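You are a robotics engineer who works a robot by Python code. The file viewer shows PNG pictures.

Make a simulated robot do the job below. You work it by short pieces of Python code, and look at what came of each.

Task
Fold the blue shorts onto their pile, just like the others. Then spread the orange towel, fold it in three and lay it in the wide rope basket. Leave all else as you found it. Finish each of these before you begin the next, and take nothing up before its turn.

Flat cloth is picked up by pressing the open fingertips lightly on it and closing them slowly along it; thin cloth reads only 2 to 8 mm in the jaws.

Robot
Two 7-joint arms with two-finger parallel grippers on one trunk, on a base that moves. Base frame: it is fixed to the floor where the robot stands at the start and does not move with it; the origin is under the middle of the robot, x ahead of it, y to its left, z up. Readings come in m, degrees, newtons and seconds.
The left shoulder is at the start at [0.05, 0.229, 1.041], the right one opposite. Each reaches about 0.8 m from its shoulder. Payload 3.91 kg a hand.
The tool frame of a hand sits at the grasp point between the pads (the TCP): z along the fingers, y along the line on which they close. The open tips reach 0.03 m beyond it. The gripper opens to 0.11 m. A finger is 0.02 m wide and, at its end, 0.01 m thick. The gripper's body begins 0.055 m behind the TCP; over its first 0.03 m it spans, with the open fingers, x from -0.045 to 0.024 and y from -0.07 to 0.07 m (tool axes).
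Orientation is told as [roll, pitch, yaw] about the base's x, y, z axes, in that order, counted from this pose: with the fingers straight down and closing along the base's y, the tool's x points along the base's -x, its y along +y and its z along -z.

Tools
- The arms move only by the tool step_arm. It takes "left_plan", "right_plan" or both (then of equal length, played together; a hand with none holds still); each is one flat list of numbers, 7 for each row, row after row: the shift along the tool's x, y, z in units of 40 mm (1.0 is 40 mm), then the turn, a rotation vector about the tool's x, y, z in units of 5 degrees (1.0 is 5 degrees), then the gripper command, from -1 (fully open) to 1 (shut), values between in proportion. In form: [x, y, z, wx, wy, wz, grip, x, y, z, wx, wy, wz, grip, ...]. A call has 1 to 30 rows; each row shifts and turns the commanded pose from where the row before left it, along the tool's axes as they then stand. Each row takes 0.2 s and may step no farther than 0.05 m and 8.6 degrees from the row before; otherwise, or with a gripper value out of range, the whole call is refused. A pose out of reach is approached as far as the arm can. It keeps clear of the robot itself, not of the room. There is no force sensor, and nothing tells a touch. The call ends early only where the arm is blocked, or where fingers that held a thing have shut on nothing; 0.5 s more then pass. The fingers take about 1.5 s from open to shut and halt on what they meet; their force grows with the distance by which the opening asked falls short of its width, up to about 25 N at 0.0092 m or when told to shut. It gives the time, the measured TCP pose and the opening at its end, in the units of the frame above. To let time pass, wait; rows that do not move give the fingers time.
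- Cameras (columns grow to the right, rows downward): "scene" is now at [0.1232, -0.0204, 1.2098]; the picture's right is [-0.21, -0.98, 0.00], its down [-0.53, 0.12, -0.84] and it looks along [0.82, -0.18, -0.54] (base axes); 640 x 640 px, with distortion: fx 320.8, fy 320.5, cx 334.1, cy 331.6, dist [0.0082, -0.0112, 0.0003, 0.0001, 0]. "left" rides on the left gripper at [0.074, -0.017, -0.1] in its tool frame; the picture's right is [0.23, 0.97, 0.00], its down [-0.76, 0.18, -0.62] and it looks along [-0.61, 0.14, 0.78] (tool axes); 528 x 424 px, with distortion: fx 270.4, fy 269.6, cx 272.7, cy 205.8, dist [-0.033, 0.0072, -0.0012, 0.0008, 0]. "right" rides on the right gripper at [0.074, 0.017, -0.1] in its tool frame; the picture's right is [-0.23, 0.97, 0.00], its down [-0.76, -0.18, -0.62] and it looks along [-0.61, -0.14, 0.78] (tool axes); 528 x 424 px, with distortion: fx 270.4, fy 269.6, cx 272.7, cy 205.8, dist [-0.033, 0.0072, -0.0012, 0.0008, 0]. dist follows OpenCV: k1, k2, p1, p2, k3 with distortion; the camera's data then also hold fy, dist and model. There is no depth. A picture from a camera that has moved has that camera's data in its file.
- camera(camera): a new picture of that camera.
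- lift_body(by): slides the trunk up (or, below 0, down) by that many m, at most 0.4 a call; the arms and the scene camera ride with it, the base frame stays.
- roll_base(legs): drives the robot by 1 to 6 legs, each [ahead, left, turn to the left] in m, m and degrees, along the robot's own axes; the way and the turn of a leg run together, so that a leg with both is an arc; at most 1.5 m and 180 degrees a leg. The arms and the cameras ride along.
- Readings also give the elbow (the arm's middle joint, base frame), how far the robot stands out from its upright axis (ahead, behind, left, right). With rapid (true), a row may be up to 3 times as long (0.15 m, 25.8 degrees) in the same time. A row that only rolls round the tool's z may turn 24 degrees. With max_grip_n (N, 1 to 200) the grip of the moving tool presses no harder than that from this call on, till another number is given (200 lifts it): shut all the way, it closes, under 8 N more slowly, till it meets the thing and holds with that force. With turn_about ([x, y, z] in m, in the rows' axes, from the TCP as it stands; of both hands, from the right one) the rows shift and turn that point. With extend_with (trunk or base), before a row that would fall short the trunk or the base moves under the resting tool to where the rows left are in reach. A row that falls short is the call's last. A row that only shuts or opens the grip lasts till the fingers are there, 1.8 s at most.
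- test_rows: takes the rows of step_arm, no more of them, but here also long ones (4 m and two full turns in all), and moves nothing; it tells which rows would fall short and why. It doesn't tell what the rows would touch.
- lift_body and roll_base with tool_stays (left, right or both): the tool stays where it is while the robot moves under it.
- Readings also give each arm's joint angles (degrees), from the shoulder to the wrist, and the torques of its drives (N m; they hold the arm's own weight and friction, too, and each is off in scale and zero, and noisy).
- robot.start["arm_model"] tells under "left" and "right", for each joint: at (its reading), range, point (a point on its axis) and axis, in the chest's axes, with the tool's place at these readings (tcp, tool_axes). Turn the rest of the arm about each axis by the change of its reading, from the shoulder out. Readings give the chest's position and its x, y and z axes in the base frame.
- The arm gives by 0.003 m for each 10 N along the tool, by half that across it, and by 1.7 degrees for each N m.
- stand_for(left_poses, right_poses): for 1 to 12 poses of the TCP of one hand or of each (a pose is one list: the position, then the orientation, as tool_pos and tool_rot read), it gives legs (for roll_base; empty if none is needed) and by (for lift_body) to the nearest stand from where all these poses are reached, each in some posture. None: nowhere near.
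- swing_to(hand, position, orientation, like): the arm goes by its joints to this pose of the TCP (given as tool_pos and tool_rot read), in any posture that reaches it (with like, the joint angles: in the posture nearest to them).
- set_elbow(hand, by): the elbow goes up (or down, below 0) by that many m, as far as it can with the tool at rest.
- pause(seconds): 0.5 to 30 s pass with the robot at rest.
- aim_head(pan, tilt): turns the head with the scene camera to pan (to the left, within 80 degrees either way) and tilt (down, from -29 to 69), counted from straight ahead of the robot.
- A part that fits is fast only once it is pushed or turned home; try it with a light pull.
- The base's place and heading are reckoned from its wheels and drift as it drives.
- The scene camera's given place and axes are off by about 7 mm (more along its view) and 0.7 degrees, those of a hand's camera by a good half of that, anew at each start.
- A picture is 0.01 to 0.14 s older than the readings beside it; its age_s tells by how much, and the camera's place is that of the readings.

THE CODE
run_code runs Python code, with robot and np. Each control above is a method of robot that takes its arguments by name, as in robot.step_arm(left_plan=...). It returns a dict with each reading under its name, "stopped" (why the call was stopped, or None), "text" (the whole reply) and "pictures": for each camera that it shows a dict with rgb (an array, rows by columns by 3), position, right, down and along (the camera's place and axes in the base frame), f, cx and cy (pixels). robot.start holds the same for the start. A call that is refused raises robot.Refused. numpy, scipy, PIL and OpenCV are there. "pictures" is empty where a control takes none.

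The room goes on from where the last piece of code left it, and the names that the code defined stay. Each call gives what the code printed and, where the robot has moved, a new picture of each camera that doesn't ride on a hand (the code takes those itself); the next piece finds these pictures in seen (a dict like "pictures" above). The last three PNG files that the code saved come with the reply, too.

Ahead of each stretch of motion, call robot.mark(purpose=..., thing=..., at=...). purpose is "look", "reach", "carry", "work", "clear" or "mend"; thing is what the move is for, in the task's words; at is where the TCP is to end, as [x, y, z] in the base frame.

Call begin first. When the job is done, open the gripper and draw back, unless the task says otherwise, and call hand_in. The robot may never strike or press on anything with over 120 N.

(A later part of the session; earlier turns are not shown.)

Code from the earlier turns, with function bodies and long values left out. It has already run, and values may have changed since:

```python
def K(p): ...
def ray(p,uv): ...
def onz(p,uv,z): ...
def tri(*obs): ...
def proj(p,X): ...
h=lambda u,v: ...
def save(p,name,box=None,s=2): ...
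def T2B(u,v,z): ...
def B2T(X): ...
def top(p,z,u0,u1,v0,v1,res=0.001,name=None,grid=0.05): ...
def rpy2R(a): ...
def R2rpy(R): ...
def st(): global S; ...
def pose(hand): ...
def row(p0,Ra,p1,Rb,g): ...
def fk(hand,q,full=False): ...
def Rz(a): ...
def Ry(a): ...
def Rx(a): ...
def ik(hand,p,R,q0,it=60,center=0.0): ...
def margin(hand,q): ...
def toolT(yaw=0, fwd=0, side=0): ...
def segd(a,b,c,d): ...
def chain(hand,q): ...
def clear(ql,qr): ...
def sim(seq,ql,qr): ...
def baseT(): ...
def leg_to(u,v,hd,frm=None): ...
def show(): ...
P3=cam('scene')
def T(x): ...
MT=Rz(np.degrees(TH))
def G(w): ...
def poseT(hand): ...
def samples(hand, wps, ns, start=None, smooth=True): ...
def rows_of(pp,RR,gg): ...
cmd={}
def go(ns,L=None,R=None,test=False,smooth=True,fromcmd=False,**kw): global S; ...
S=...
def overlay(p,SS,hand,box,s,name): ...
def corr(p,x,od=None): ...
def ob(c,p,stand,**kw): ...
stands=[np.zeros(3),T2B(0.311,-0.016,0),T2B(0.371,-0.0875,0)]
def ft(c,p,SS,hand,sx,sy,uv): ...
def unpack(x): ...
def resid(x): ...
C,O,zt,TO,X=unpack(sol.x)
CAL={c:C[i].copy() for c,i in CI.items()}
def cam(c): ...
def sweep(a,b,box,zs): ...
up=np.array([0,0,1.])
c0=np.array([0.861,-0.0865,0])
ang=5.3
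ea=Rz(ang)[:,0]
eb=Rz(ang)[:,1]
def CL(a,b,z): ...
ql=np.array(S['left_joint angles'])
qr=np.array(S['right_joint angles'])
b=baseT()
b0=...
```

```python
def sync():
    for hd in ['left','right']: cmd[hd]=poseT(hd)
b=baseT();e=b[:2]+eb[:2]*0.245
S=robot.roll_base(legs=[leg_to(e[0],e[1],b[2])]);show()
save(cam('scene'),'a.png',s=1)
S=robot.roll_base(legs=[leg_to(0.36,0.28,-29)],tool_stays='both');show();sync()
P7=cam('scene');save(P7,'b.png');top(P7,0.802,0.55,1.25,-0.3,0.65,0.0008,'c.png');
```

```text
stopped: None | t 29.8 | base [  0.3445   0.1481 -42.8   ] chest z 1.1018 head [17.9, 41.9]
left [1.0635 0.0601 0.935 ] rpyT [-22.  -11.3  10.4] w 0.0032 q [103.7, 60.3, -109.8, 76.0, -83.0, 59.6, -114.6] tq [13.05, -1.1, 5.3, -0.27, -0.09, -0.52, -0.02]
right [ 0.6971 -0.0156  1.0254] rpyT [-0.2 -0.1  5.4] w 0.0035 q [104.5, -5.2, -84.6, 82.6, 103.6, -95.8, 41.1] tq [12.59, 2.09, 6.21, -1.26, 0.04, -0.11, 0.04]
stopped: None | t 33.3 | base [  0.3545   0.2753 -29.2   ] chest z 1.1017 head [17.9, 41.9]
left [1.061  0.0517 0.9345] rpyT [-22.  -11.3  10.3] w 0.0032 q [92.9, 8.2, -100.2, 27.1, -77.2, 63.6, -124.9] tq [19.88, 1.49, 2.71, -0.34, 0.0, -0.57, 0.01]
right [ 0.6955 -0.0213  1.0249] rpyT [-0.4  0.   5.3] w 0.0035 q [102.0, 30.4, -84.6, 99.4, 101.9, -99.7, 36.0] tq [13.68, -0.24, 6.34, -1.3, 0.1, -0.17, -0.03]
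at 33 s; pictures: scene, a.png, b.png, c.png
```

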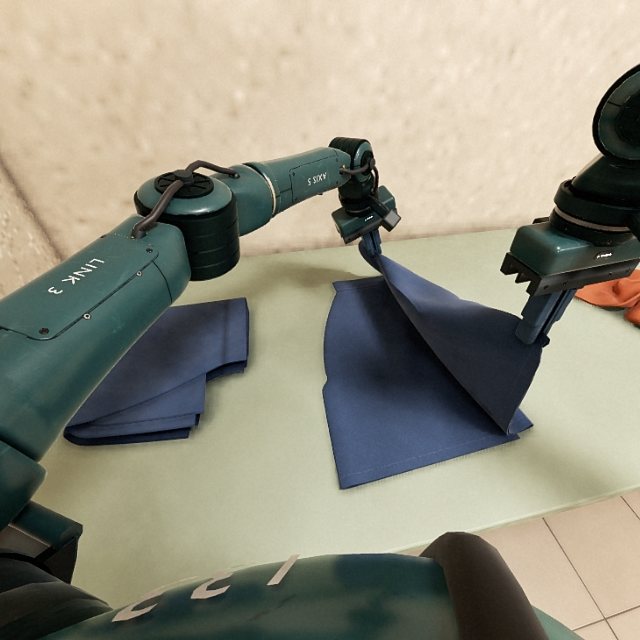

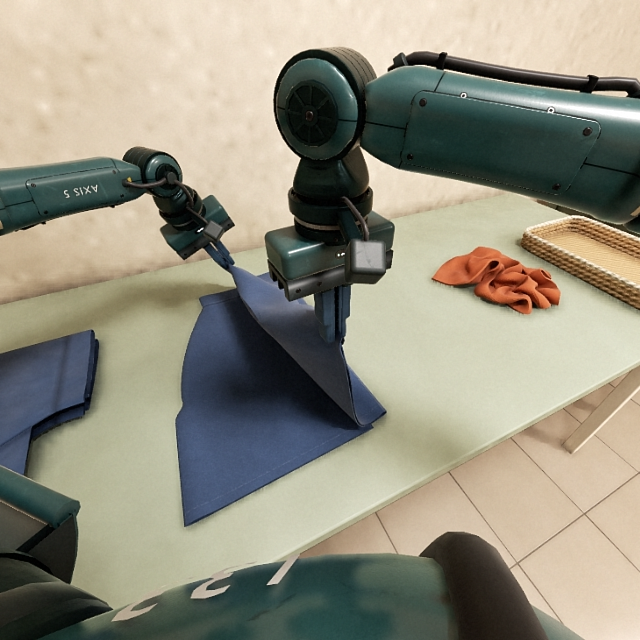

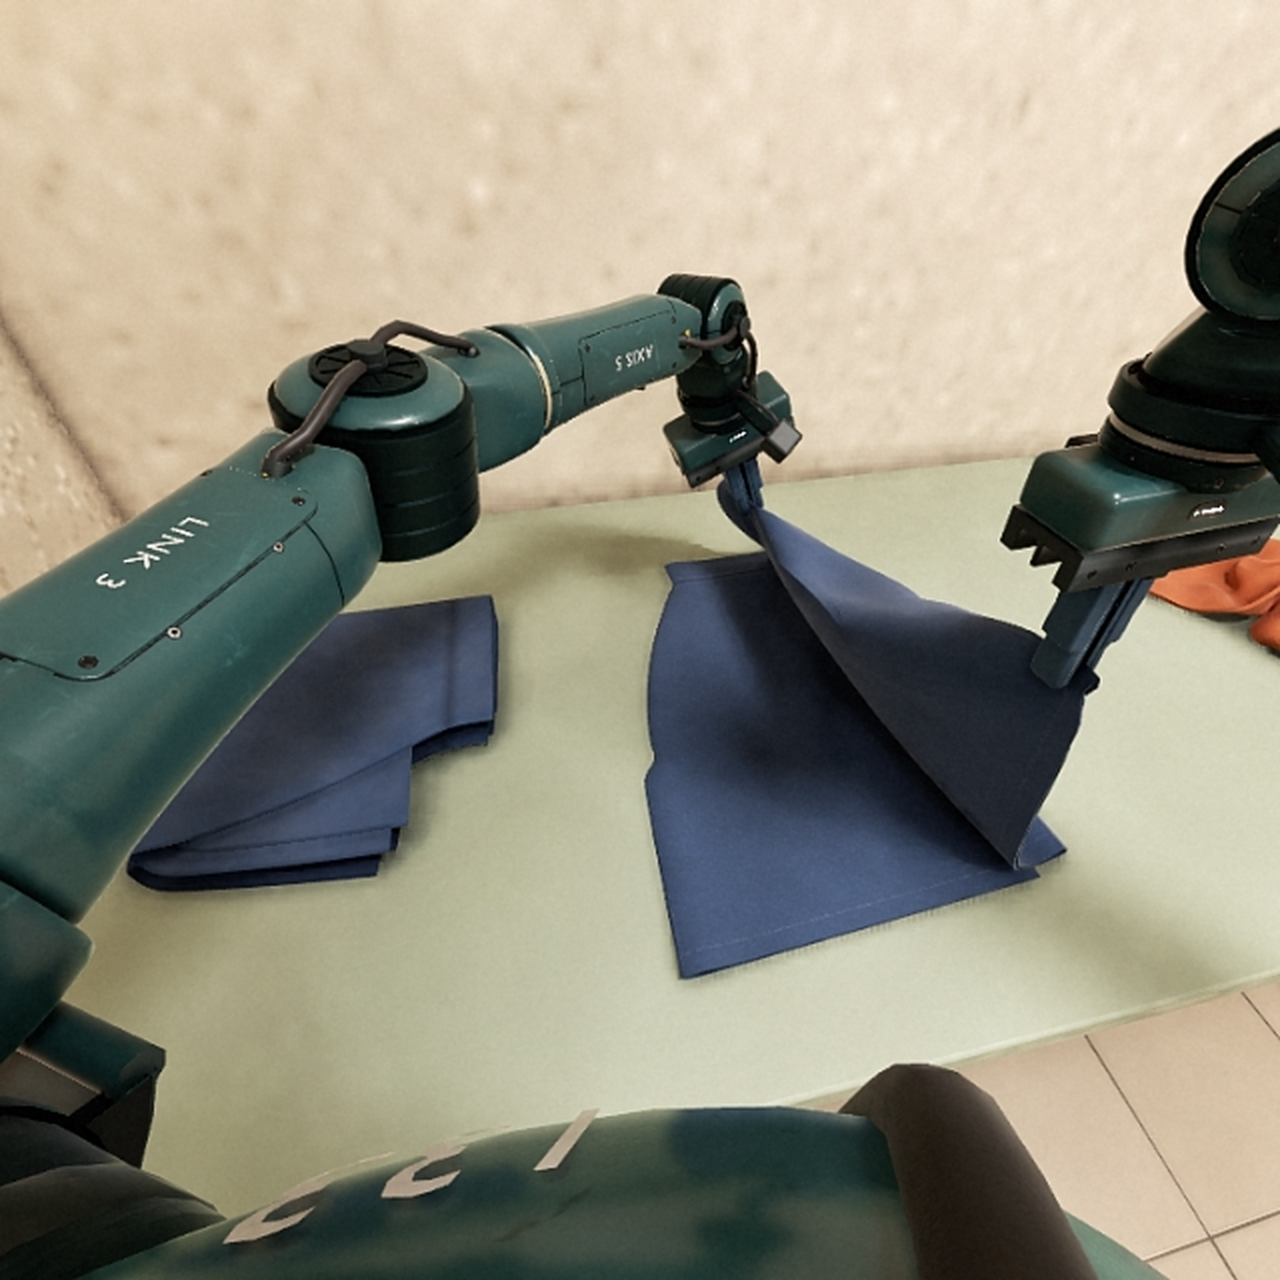

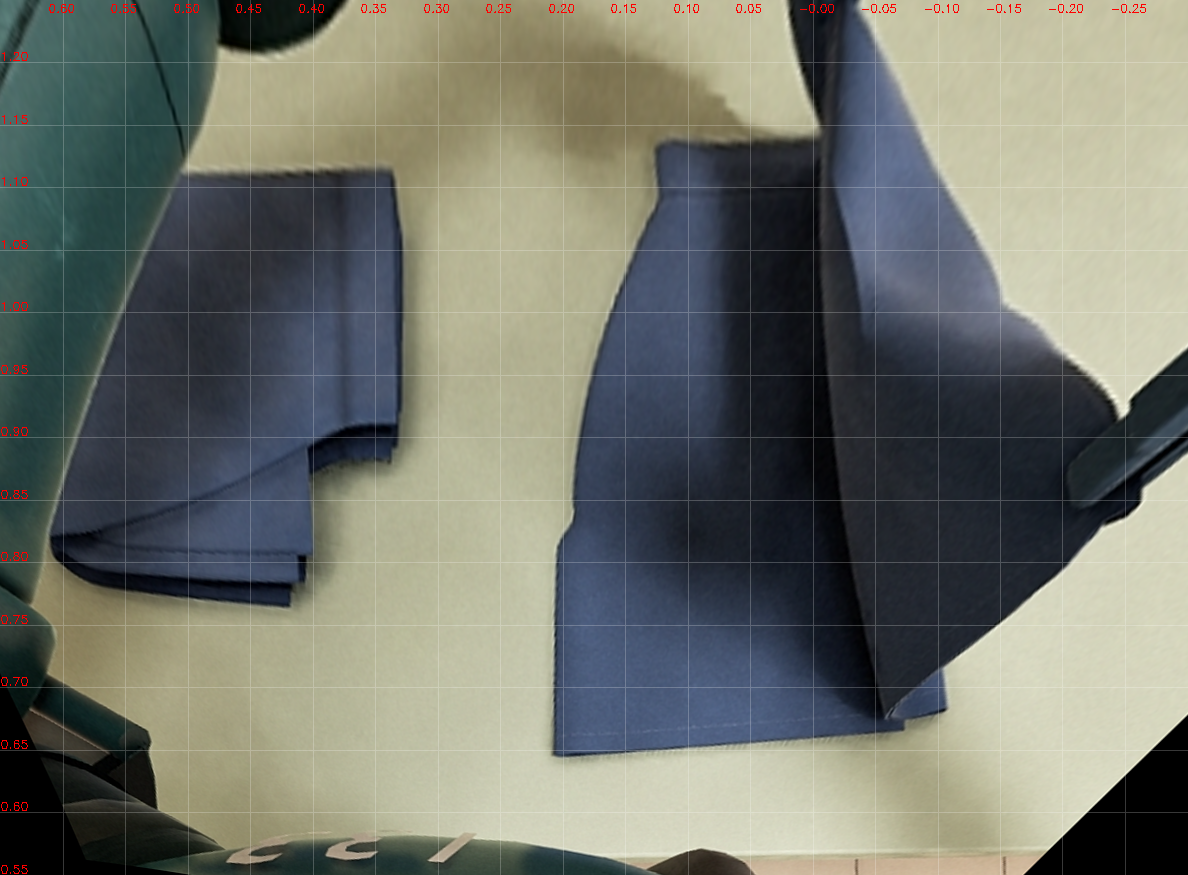

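```python
def tp(tip,R,g=None): return (np.array(tip,float)-0.03*R[:,2],R,g)
Lw=[tp([1.068,0.075,0.875],toolT(3,14,-25)),tp([1.068,0.102,0.815],toolT(0,14,-30))]
Rw=[tp([0.683,0.105,0.925],toolT(4,0,-12)),tp([0.676,0.167,0.815],toolT(2,0,-25))]
robot.mark(purpose='work',thing='blue shorts',at=list(MT@Rw[-1][0]))
go([6,7],L=Lw,R=Rw,fromcmd=True)
show()
P8=cam('scene');save(P8,'a.png');save(cam('left'),'b.png');save(cam('right'),'c.png')
```

```text
stopped: None | t 36.4 | base [  0.3545   0.2753 -29.2   ] chest z 1.1021 head [17.9, 41.9]
left [1.0608 0.1162 0.841 ] rpyT [-30.7 -12.1   7.3] w 0.0032 q [83.5, 28.4, -99.0, 52.2, -79.4, 44.9, -126.8] tq [17.89, 1.51, 3.81, 0.38, 0.02, -0.4, 0.01]
right [0.6753 0.1794 0.8419] rpyT [-24.8   1.    2. ] w 0.0035 q [91.5, -12.7, -107.0, 94.3, 85.0, -96.9, 75.8] tq [11.34, 0.82, 6.12, 0.24, -0.01, -0.3, -0.01]
at 37 s; pictures: scene, a.png, b.png, c.png
```

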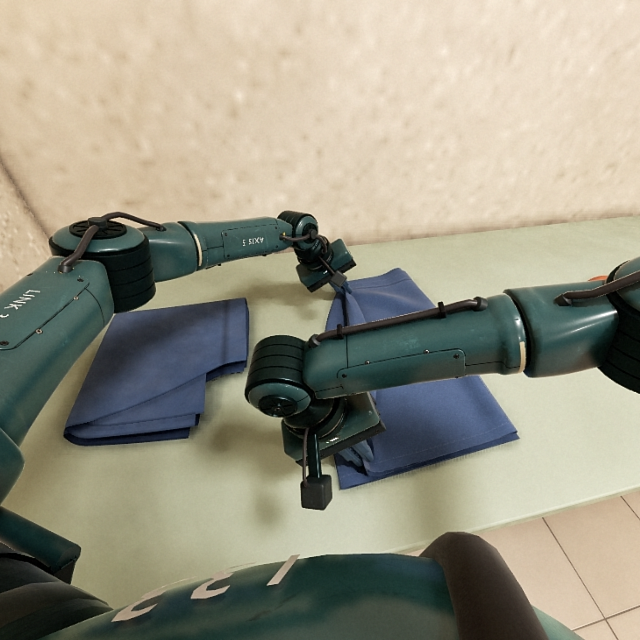

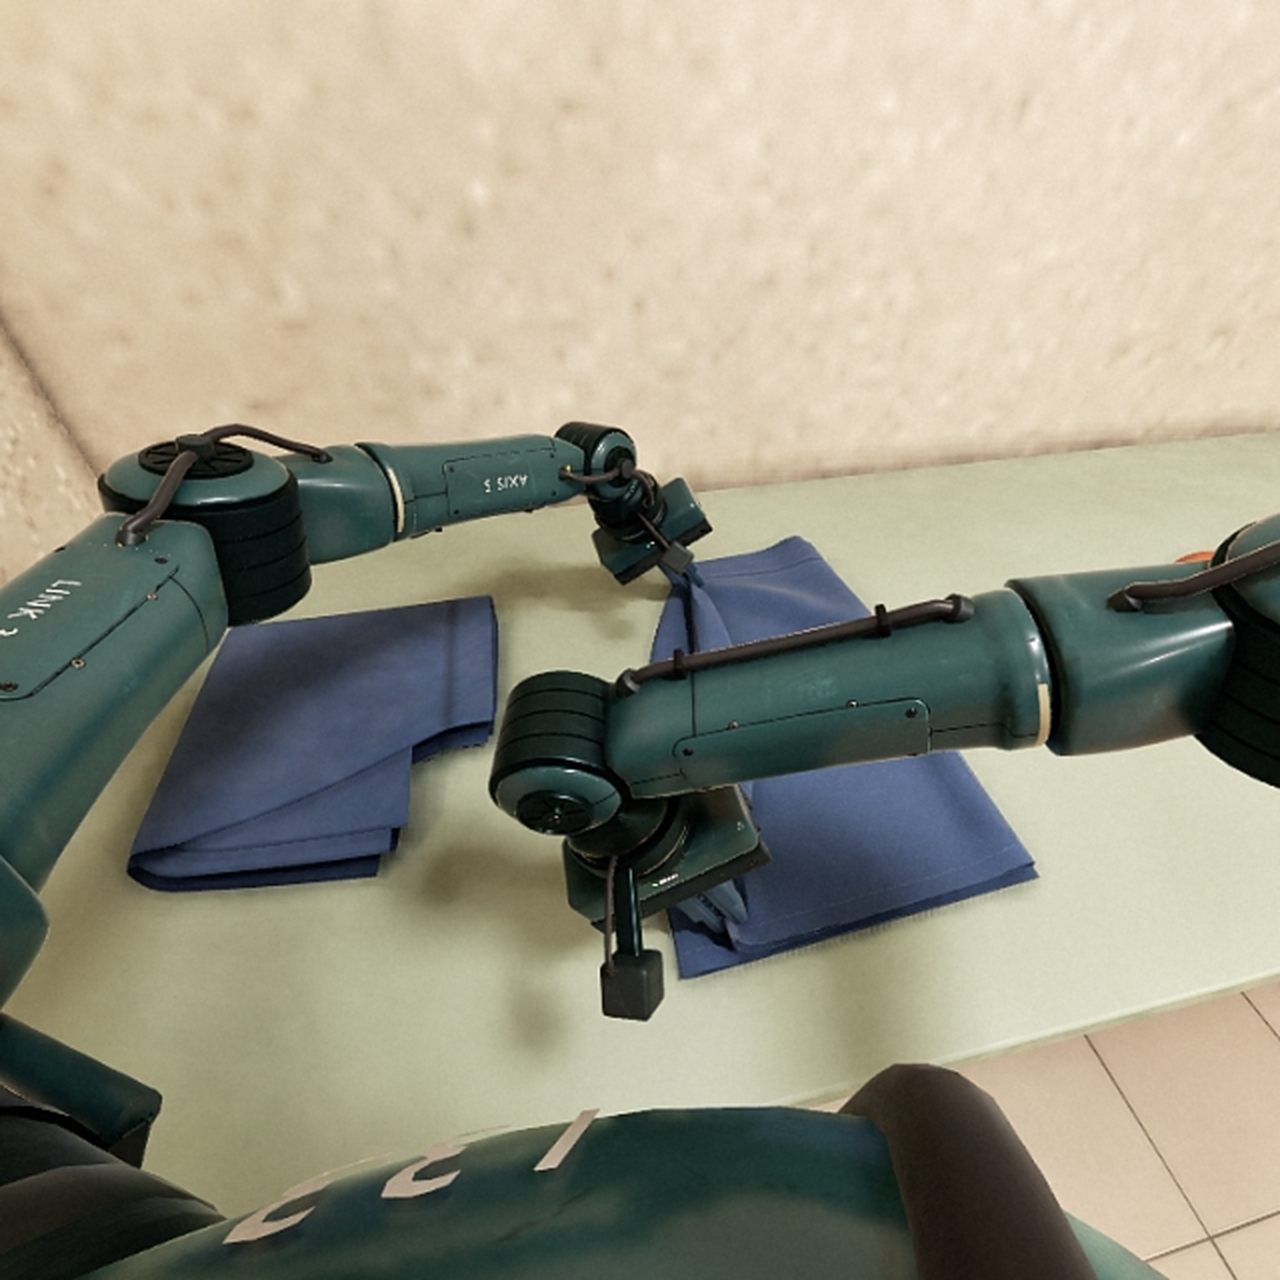

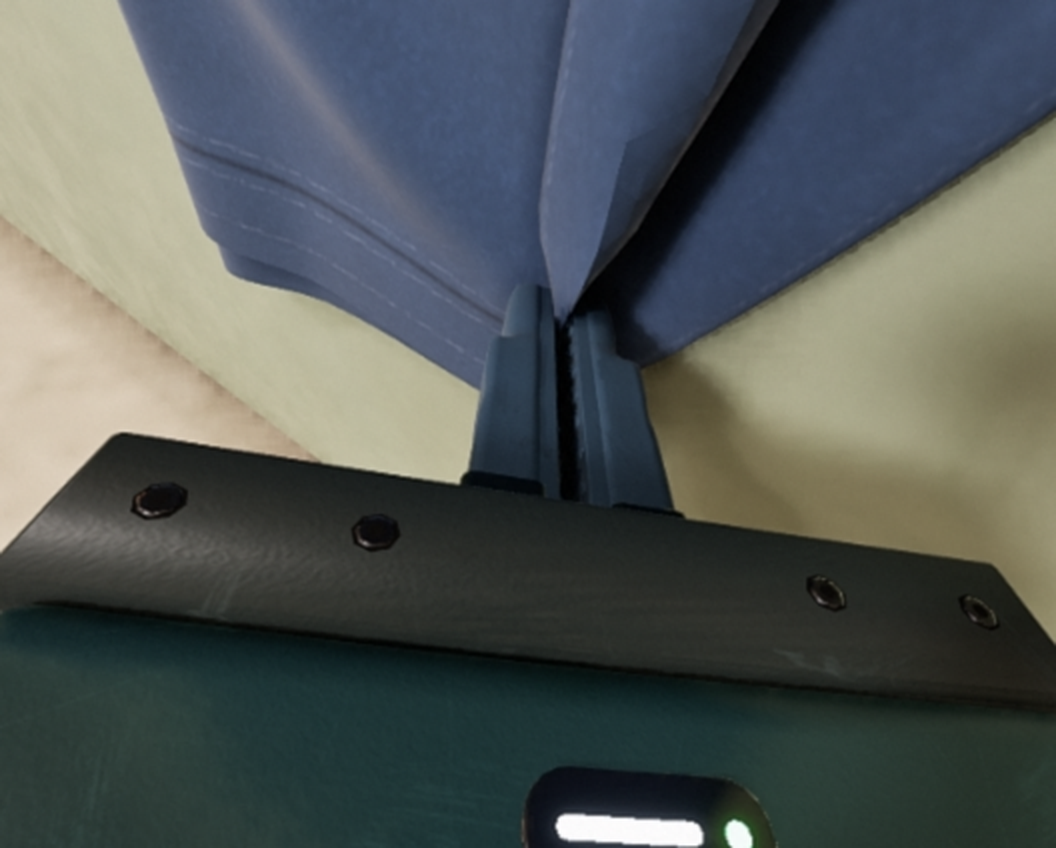

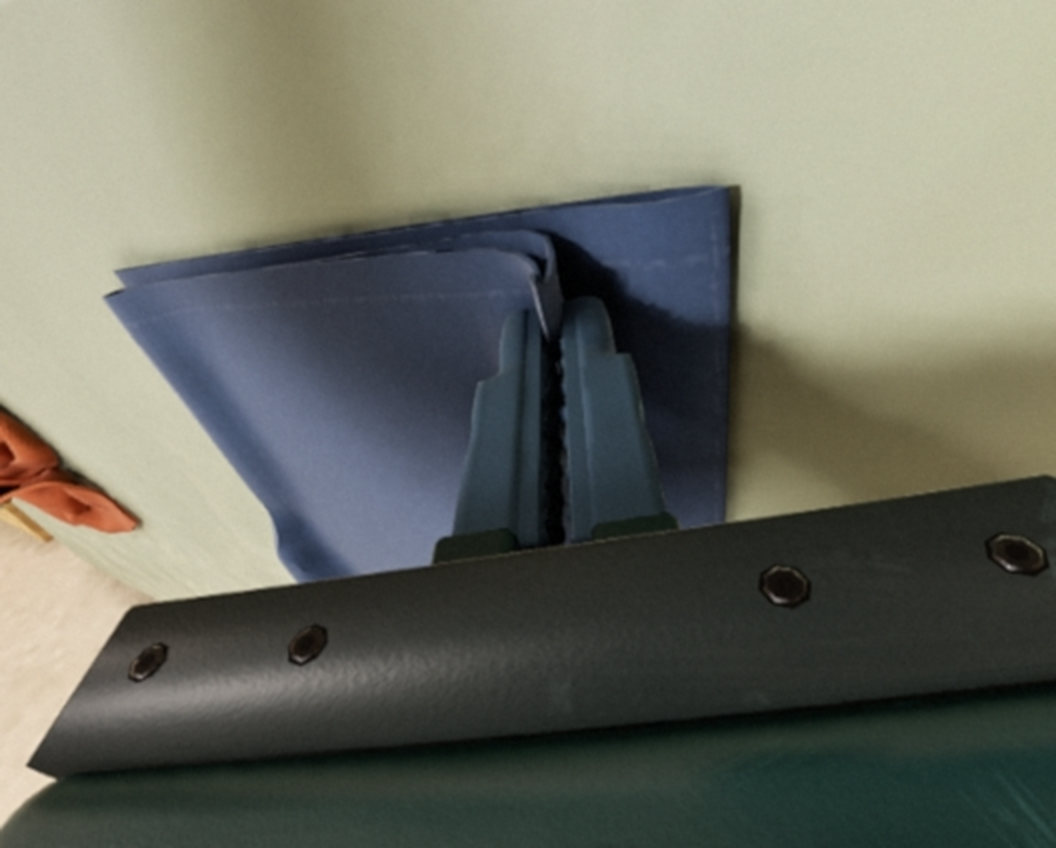

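```python
Lw=[tp([1.068,0.106,0.815],toolT(0,14,-30)),tp([1.068,0.128,0.823],toolT(0,14,-28),G(0.04)),tp([1.068,0.175,0.828],toolT(0,14,-22),G(0.04)),tp([1.05,0.19,0.90],toolT(0,14,-15),G(0.05))]
Rw=[tp([0.668,0.172,0.815],toolT(2,0,-25)),tp([0.668,0.194,0.823],toolT(2,0,-22),G(0.04)),tp([0.668,0.24,0.826],toolT(2,0,-14),G(0.04)),tp([0.67,0.25,0.90],toolT(2,0,-5),G(0.05))]
robot.mark(purpose='clear',thing='blue shorts',at=list(MT@Rw[-1][0]))
go([2,4,4,4],L=Lw,R=Rw,fromcmd=True)
show()
P8=cam('scene');save(P8,'a.png');save(cam('left'),'b.png');save(cam('right'),'c.png')
```

```text
stopped: None | t 40.5 | base [  0.3545   0.2753 -29.2   ] chest z 1.1013 head [17.9, 41.9]
left [1.0426 0.1968 0.9284] rpyT [-15.5 -13.5   3.9] w 0.0502 q [99.6, 38.8, -106.2, 69.3, -84.0, 63.3, -118.5] tq [15.64, -0.09, 4.7, -0.28, -0.04, -0.31, -0.03]
right [0.6693 0.2521 0.9301] rpyT [-5.   0.2  2.1] w 0.0506 q [94.4, -11.4, -89.9, 96.8, 93.3, -93.7, 76.9] tq [10.35, 0.54, 6.27, -0.64, -0.05, -0.03, -0.04]
at 41 s; pictures: scene, a.png, b.png, c.png
```

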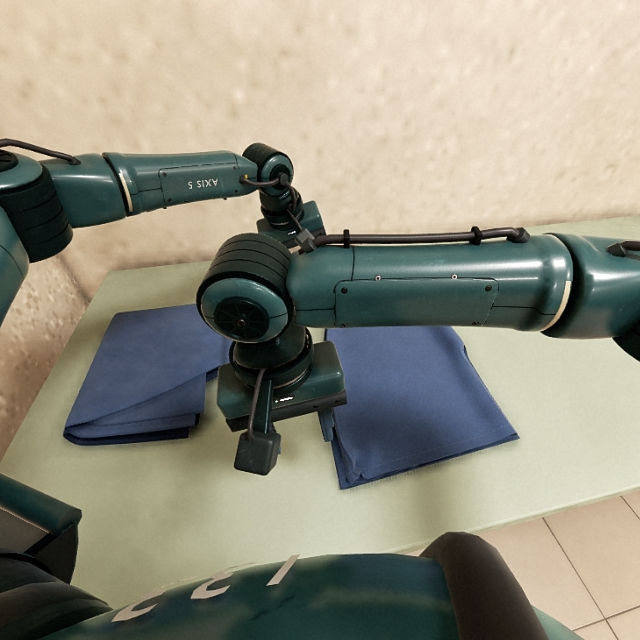

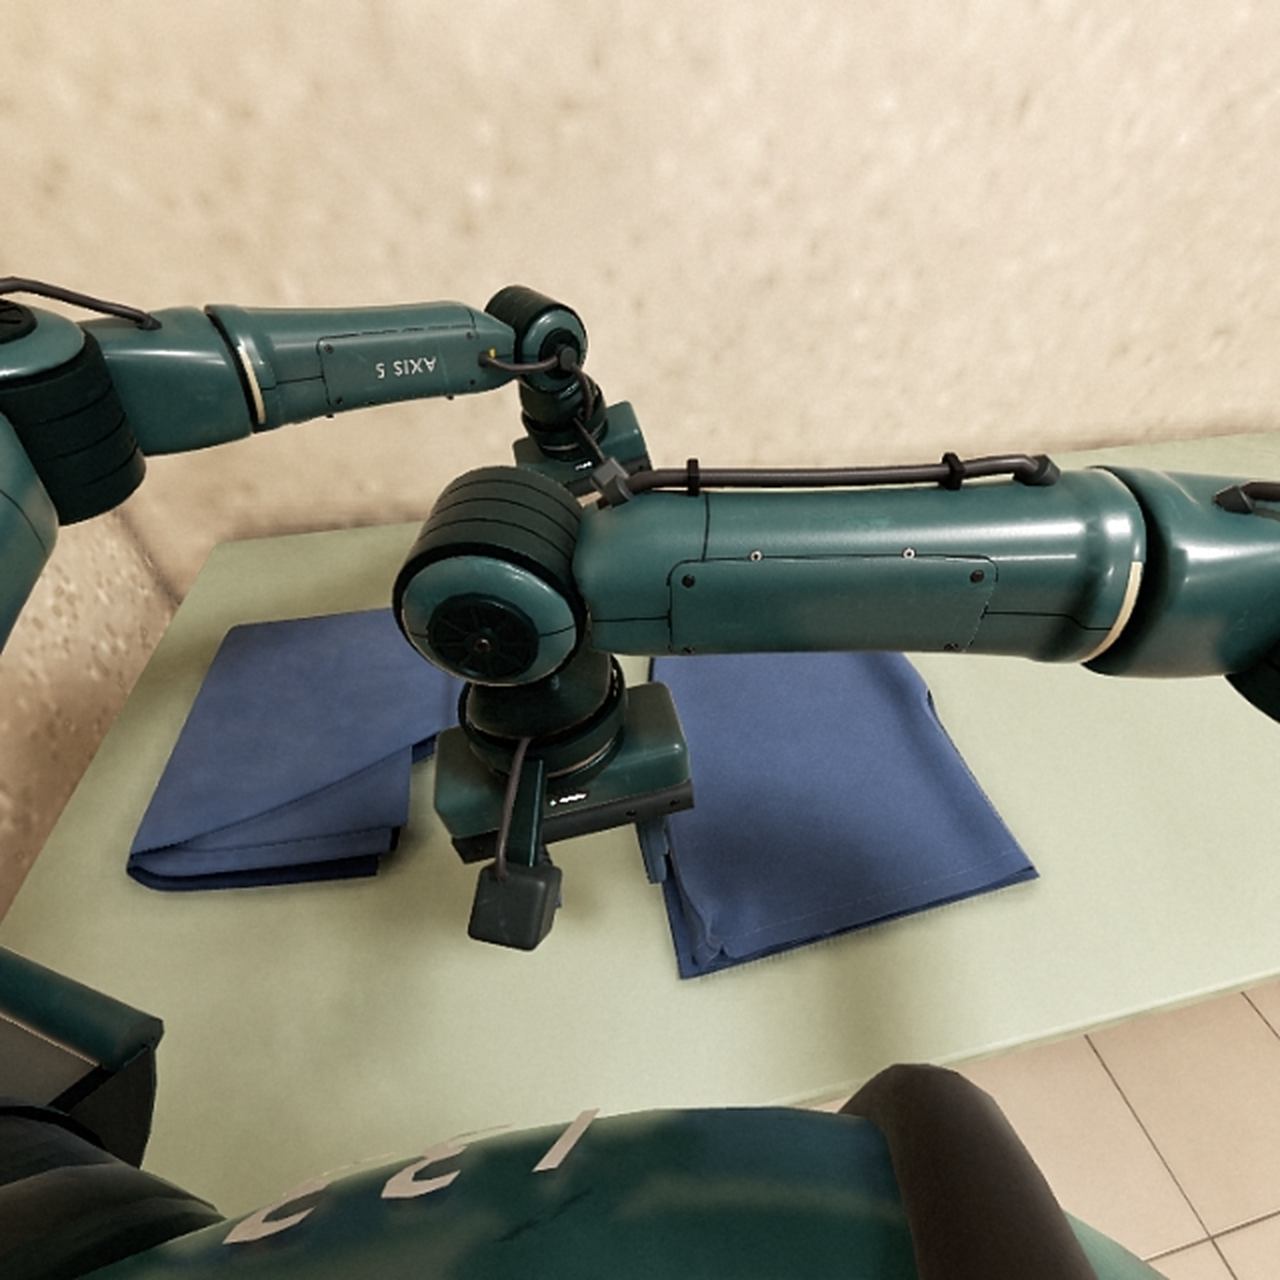

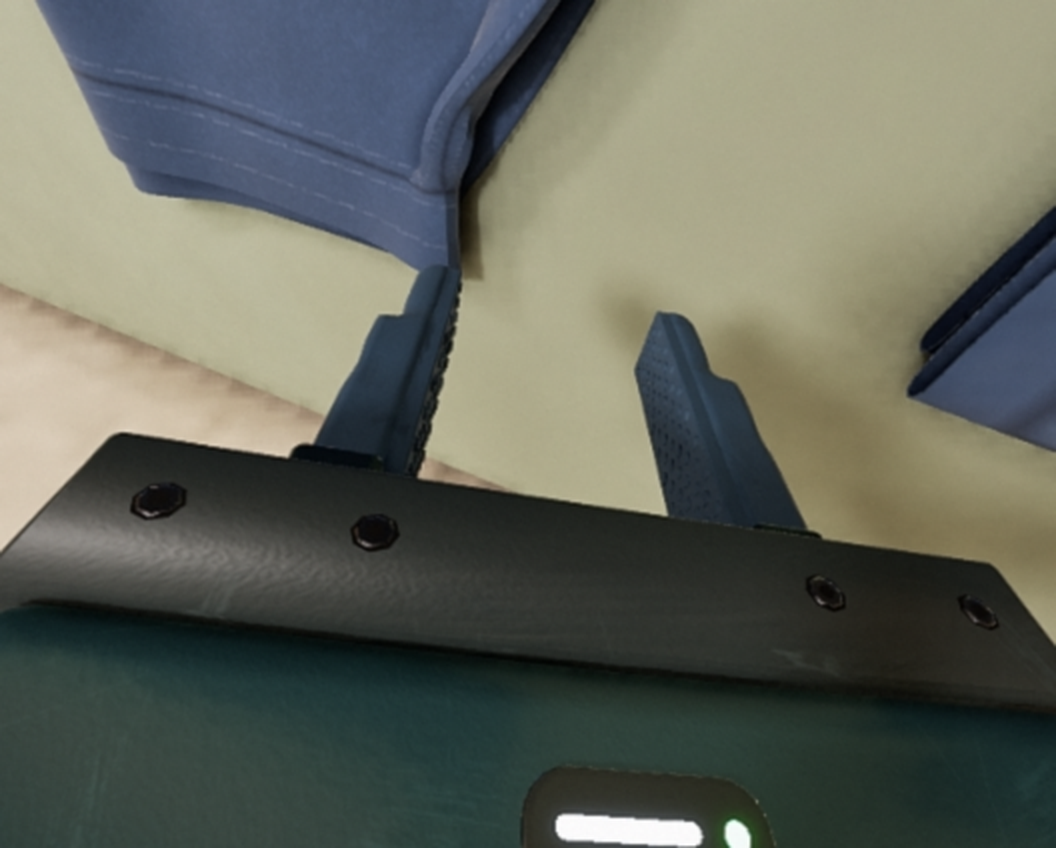

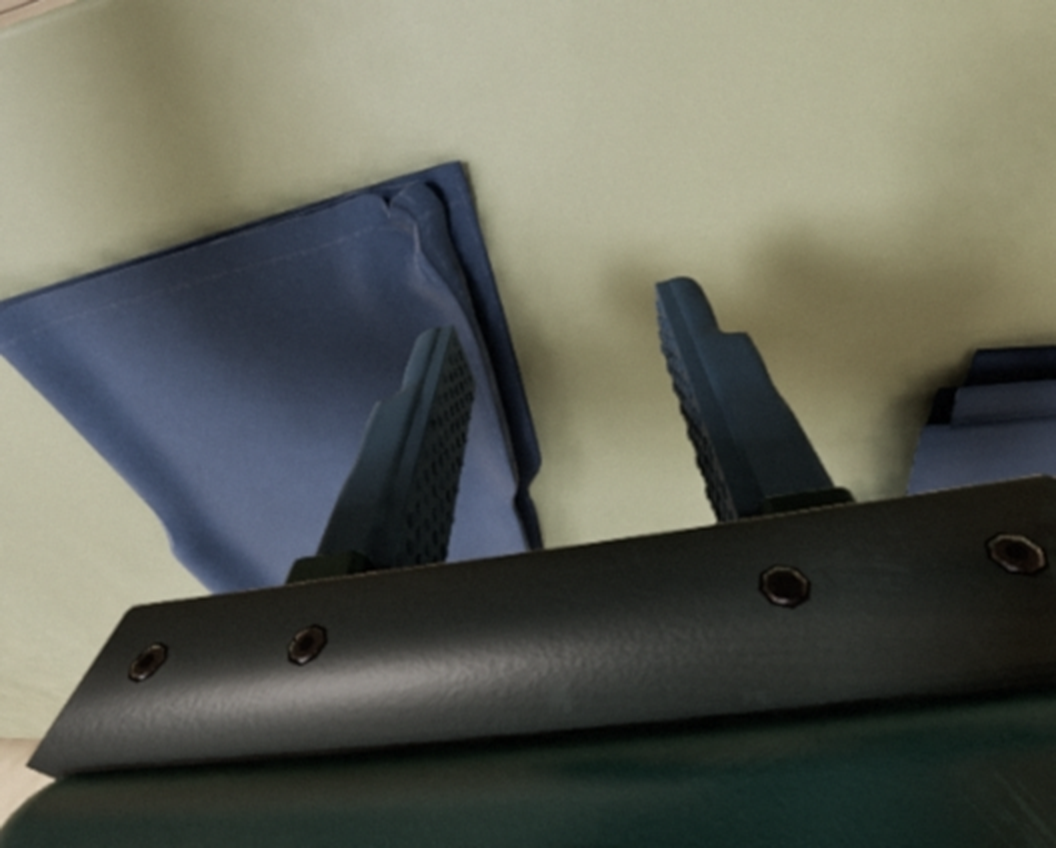

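```python
P8l=cam('left');P8r=cam('right')
print('pile waist far corner',T(tri((P7,h(492,596)),(P8l,h(908,394)))))
print('pile hem corner top',T(tri((P7,h(407,824)),(P8r,h(925,425)))))
print('pile hem corner 2',T(tri((P7,h(391,850)),(P8r,h(957,388)))))
print('pile hem corner 3',T(tri((P7,h(377,876)),(P8r,h(976,348)))))
c3=corr(P3,CAL['scene'],list(O[1])+[stands[1]])
print('pile far-left',T(tri((P8,h(231,626)),(c3,h(524,572)))),'far-right',T(tri((P7,h(492,596)),(c3,h(689,611)))),'near-left',T(tri((P8,h(131,856)),(c3,h(380,672)))))
top(P8,0.833,0.7,1.15,0.2,0.65,0.0005,'a.png');top(P8,0.803,0.6,1.15,-0.15,0.3,0.0005,'b.png');top(P8l,0.803,0.9,1.25,-0.15,0.3,0.0005,'c.png');
ql=np.array(S['left_joint angles']);qr=np.array(S['right_joint angles'])
b0=(0.375,0.06,2,1.10)
def seqw(name,b,Lw,Rw): return (name,b,Lw[:2],Rw[:2])
ql2,qr2=sim([seqw('pre',b0,tp([0.67,0.155,0.9],toolT(92)),tp([0.68,-0.04,0.9],toolT(92))),
 seqw('grip',b0,tp([0.67,0.155,0.8],toolT(92)),tp([0.68,-0.04,0.8],toolT(92))),
 seqw('top',b0,tp([0.86,0.165,0.96],toolT(92)),tp([0.86,-0.03,0.96],toolT(92))),
 seqw('dn',b0,tp([1.02,0.175,0.82],toolT(92,12)),tp([1.03,-0.02,0.82],toolT(92,12))),
 seqw('pick',b0,tp([0.87,0.15,0.8],toolT(92)),tp([0.88,-0.04,0.8],toolT(92))),
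 seqw('lift',b0,tp([0.90,0.15,1.11],toolT(92)),tp([0.91,-0.04,1.11],toolT(92)))],ql,qr)
for b1 in [(0.375,0.33,50,1.10),(0.375,0.36,42,1.10),(0.375,0.30,55,1.10)]:
  print(b1)
  sim([seqw('touch',b1,tp([0.84,0.31,1.09],toolT(180)),tp([1.03,0.31,1.09],toolT(180))),
  seqw('mid',b1,tp([0.84,0.44,0.97],toolT(180)),tp([1.03,0.44,0.97],toolT(180))),
  seqw('end',b1,tp([0.84,0.55,0.85],toolT(180)),tp([1.03,0.55,0.85],toolT(180))),
  seqw('endt',b1,tp([0.84,0.55,0.85],toolT(180,15)),tp([1.03,0.55,0.85],toolT(180,15)))],ql2,qr2)
```

```text
pile waist far corner (array([1.088 , 0.3314, 0.8174]), [0.0005, 0.0005])
pile hem corner top (array([0.7924, 0.3955, 0.8184]), [0.0026, 0.0026])
pile hem corner 2 (array([0.7711, 0.4044, 0.8186]), [0.0022, 0.0022])
pile hem corner 3 (array([0.7618, 0.4176, 0.8024]), [0.0018, 0.0018])
pile far-left (array([1.0797, 0.5994, 0.825 ]), [0.0006, 0.0006]) far-right (array([1.07  , 0.3287, 0.8334]), [0.0023, 0.0023]) near-left (array([0.7967, 0.5839, 0.8334]), [0.0016, 0.0016])
pre L e=0.000 q=[ 108   32 -103  131  -80   78    6] m=13 R e=0.000 q=[ 97  40 -93 133  95 -88   3] m=11 clear=0.195
grip L e=0.000 q=[  91   31 -109  129 -101   75    9] m=15 R e=0.000 q=[  84   39 -102  131   76  -81    4] m=13 clear=0.195
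top L e=0.000 q=[107  25 -99  88 -75  89 -29] m=26 R e=0.000 q=[103  29 -94  91 102 -92 -28] m=23 clear=0.195
dn L e=0.000 q=[ 87  10 -99  48 -93  71 -50] m=33 R e=0.000 q=[ 84  11 -92  48  80 -74 -51] m=34 clear=0.195
pick L e=0.000 q=[  87   22 -100   84  -92   79  -27] m=36 R e=0.000 q=[ 82  29 -93  87  83 -83 -32] m=32 clear=0.190
lift L e=0.000 q=[120  12 -98  58 -64 104 -43] m=11 R e=0.000 q=[ 117   19  -93   62  110 -107  -45] m=8 clear=0.190
(0.375, 0.33, 50, 1.1)
touch L e=0.425 q=[132 -23 -89  21 -50 101  28] m=0 R e=0.014 q=[ 132   72 -106   77   97 -115 -125] m=0 clear=0.350
mid L e=0.219 q=[106 -23 -92  37 -73  93  25] m=0 R e=0.000 q=[ 108   60 -101   76   97  -97 -115] m=18 clear=0.259
end L e=0.146 q=[ 87 -23 -93  29 -91  87  11] m=0 R e=0.000 q=[  89   41  -95   57   92  -85 -115] m=30 clear=0.235
endt L e=0.000 q=[ 87 -18 -94  58 -97  72  27] m=5 R e=0.000 q=[  89   46  -95   74   76  -81 -100] m=34 clear=0.178
(0.375, 0.36, 42, 1.1)
touch L e=0.400 q=[129 -23 -89  19 -53 102  32] m=0 R e=0.000 q=[ 124   64  -99   72   98 -114 -129] m=1 clear=0.323
mid L e=0.162 q=[106 -23 -92  38 -73  93  31] m=0 R e=0.000 q=[ 105   51  -98   71   98  -97 -119] m=18 clear=0.215
end L e=0.000 q=[ 89 -22 -96  43 -87  86  23] m=1 R e=0.000 q=[  88   32  -93   51   92  -86 -119] m=29 clear=0.159
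endt L e=0.000 q=[ 90 -10 -97  69 -97  72  39] m=13 R e=0.000 q=[  88   37  -94   70   76  -81 -104] m=34 clear=0.175
(0.375, 0.3, 55, 1.1)
touch L e=0.433 q=[133 -23 -89  21 -50 101  24] m=0 R e=0.030 q=[ 135   76 -106   79   95 -115 -122] m=0 clear=0.364
mid L e=0.243 q=[106 -23 -91  36 -73  93  21] m=0 R e=0.000 q=[ 109   64 -101   77   97  -98 -113] m=17 clear=0.285
end L e=0.265 q=[ 86 -23 -92  16 -91  87   1] m=0 R e=0.000 q=[  89   45  -95   57   92  -85 -113] m=30 clear=0.311
endt L e=0.008 q=[ 86 -23 -93  48 -96  72  18] m=0 R e=0.000 q=[ 88  49 -94  73  76 -82 -99] m=33 clear=0.181
at 41 s; pictures: a.png, b.png, c.png
```

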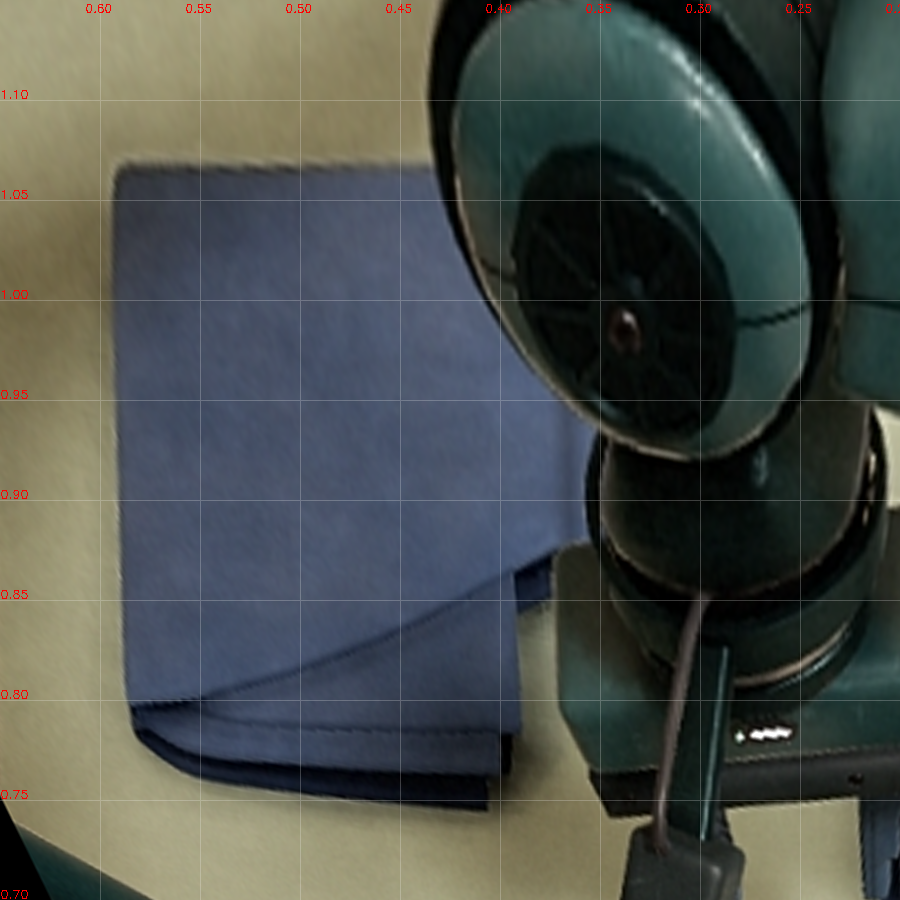

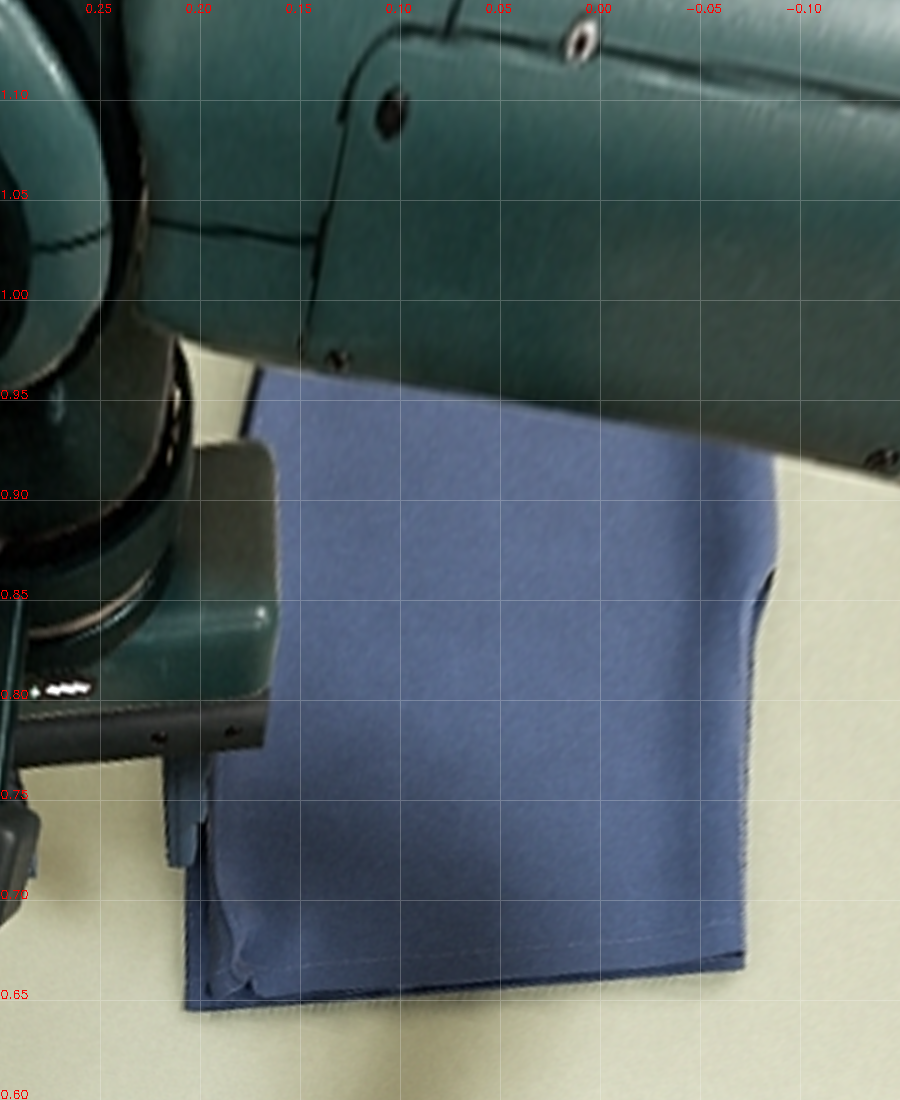

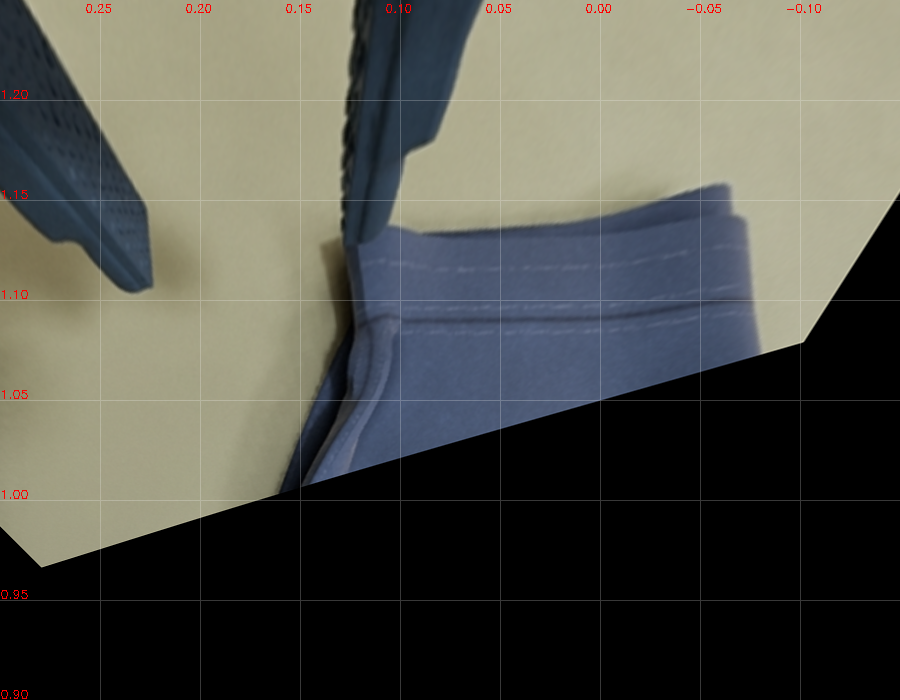

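```python
robot.mark(purpose='reach',thing='blue shorts',at=list(T2B(0.675,-0.04,0.83)))
S=robot.roll_base(legs=[leg_to(0.37,0.06,2)]);sync()
S=robot.aim_head(pan=0,tilt=45)
Lw=[tp([0.74,0.21,0.89],toolT(70,2),G(0.055)),tp([0.66,0.15,0.85],toolT(94.5,2))]
Rw=[tp([0.672,0.0,0.89],toolT(70,2),G(0.055)),tp([0.675,-0.04,0.85],toolT(94.5,2))]
go([11,5],L=Lw,R=Rw,fromcmd=True)
show()
P9=cam('scene');P9l=cam('left');P9r=cam('right');top(P9,0.803,0.55,1.25,-0.3,0.65,0.0008,'a.png');save(P9l,'b.png');save(P9r,'c.png')
```

```text
stopped: None | t 48.1 | base [0.373  0.0576 1.8   ] chest z 1.1013 head [0.0, 45.0]
left [0.6582 0.1507 0.8804] rpyT [-2.1  0.3 94.7] w 0.0531 q [104.9, 28.9, -110.9, 134.4, -92.1, 71.6, 16.8] tq [10.63, 1.39, 3.68, 0.79, 0.04, 0.0, -0.07]
right [ 0.6732 -0.0401  0.88  ] rpyT [-1.7  0.2 94.6] w 0.0534 q [87.3, 39.3, -94.7, 135.5, 82.2, -87.3, 3.6] tq [10.5, 0.15, 5.08, 0.44, -0.04, -0.12, -0.01]
at 48 s; pictures: scene, a.png, b.png, c.png
```

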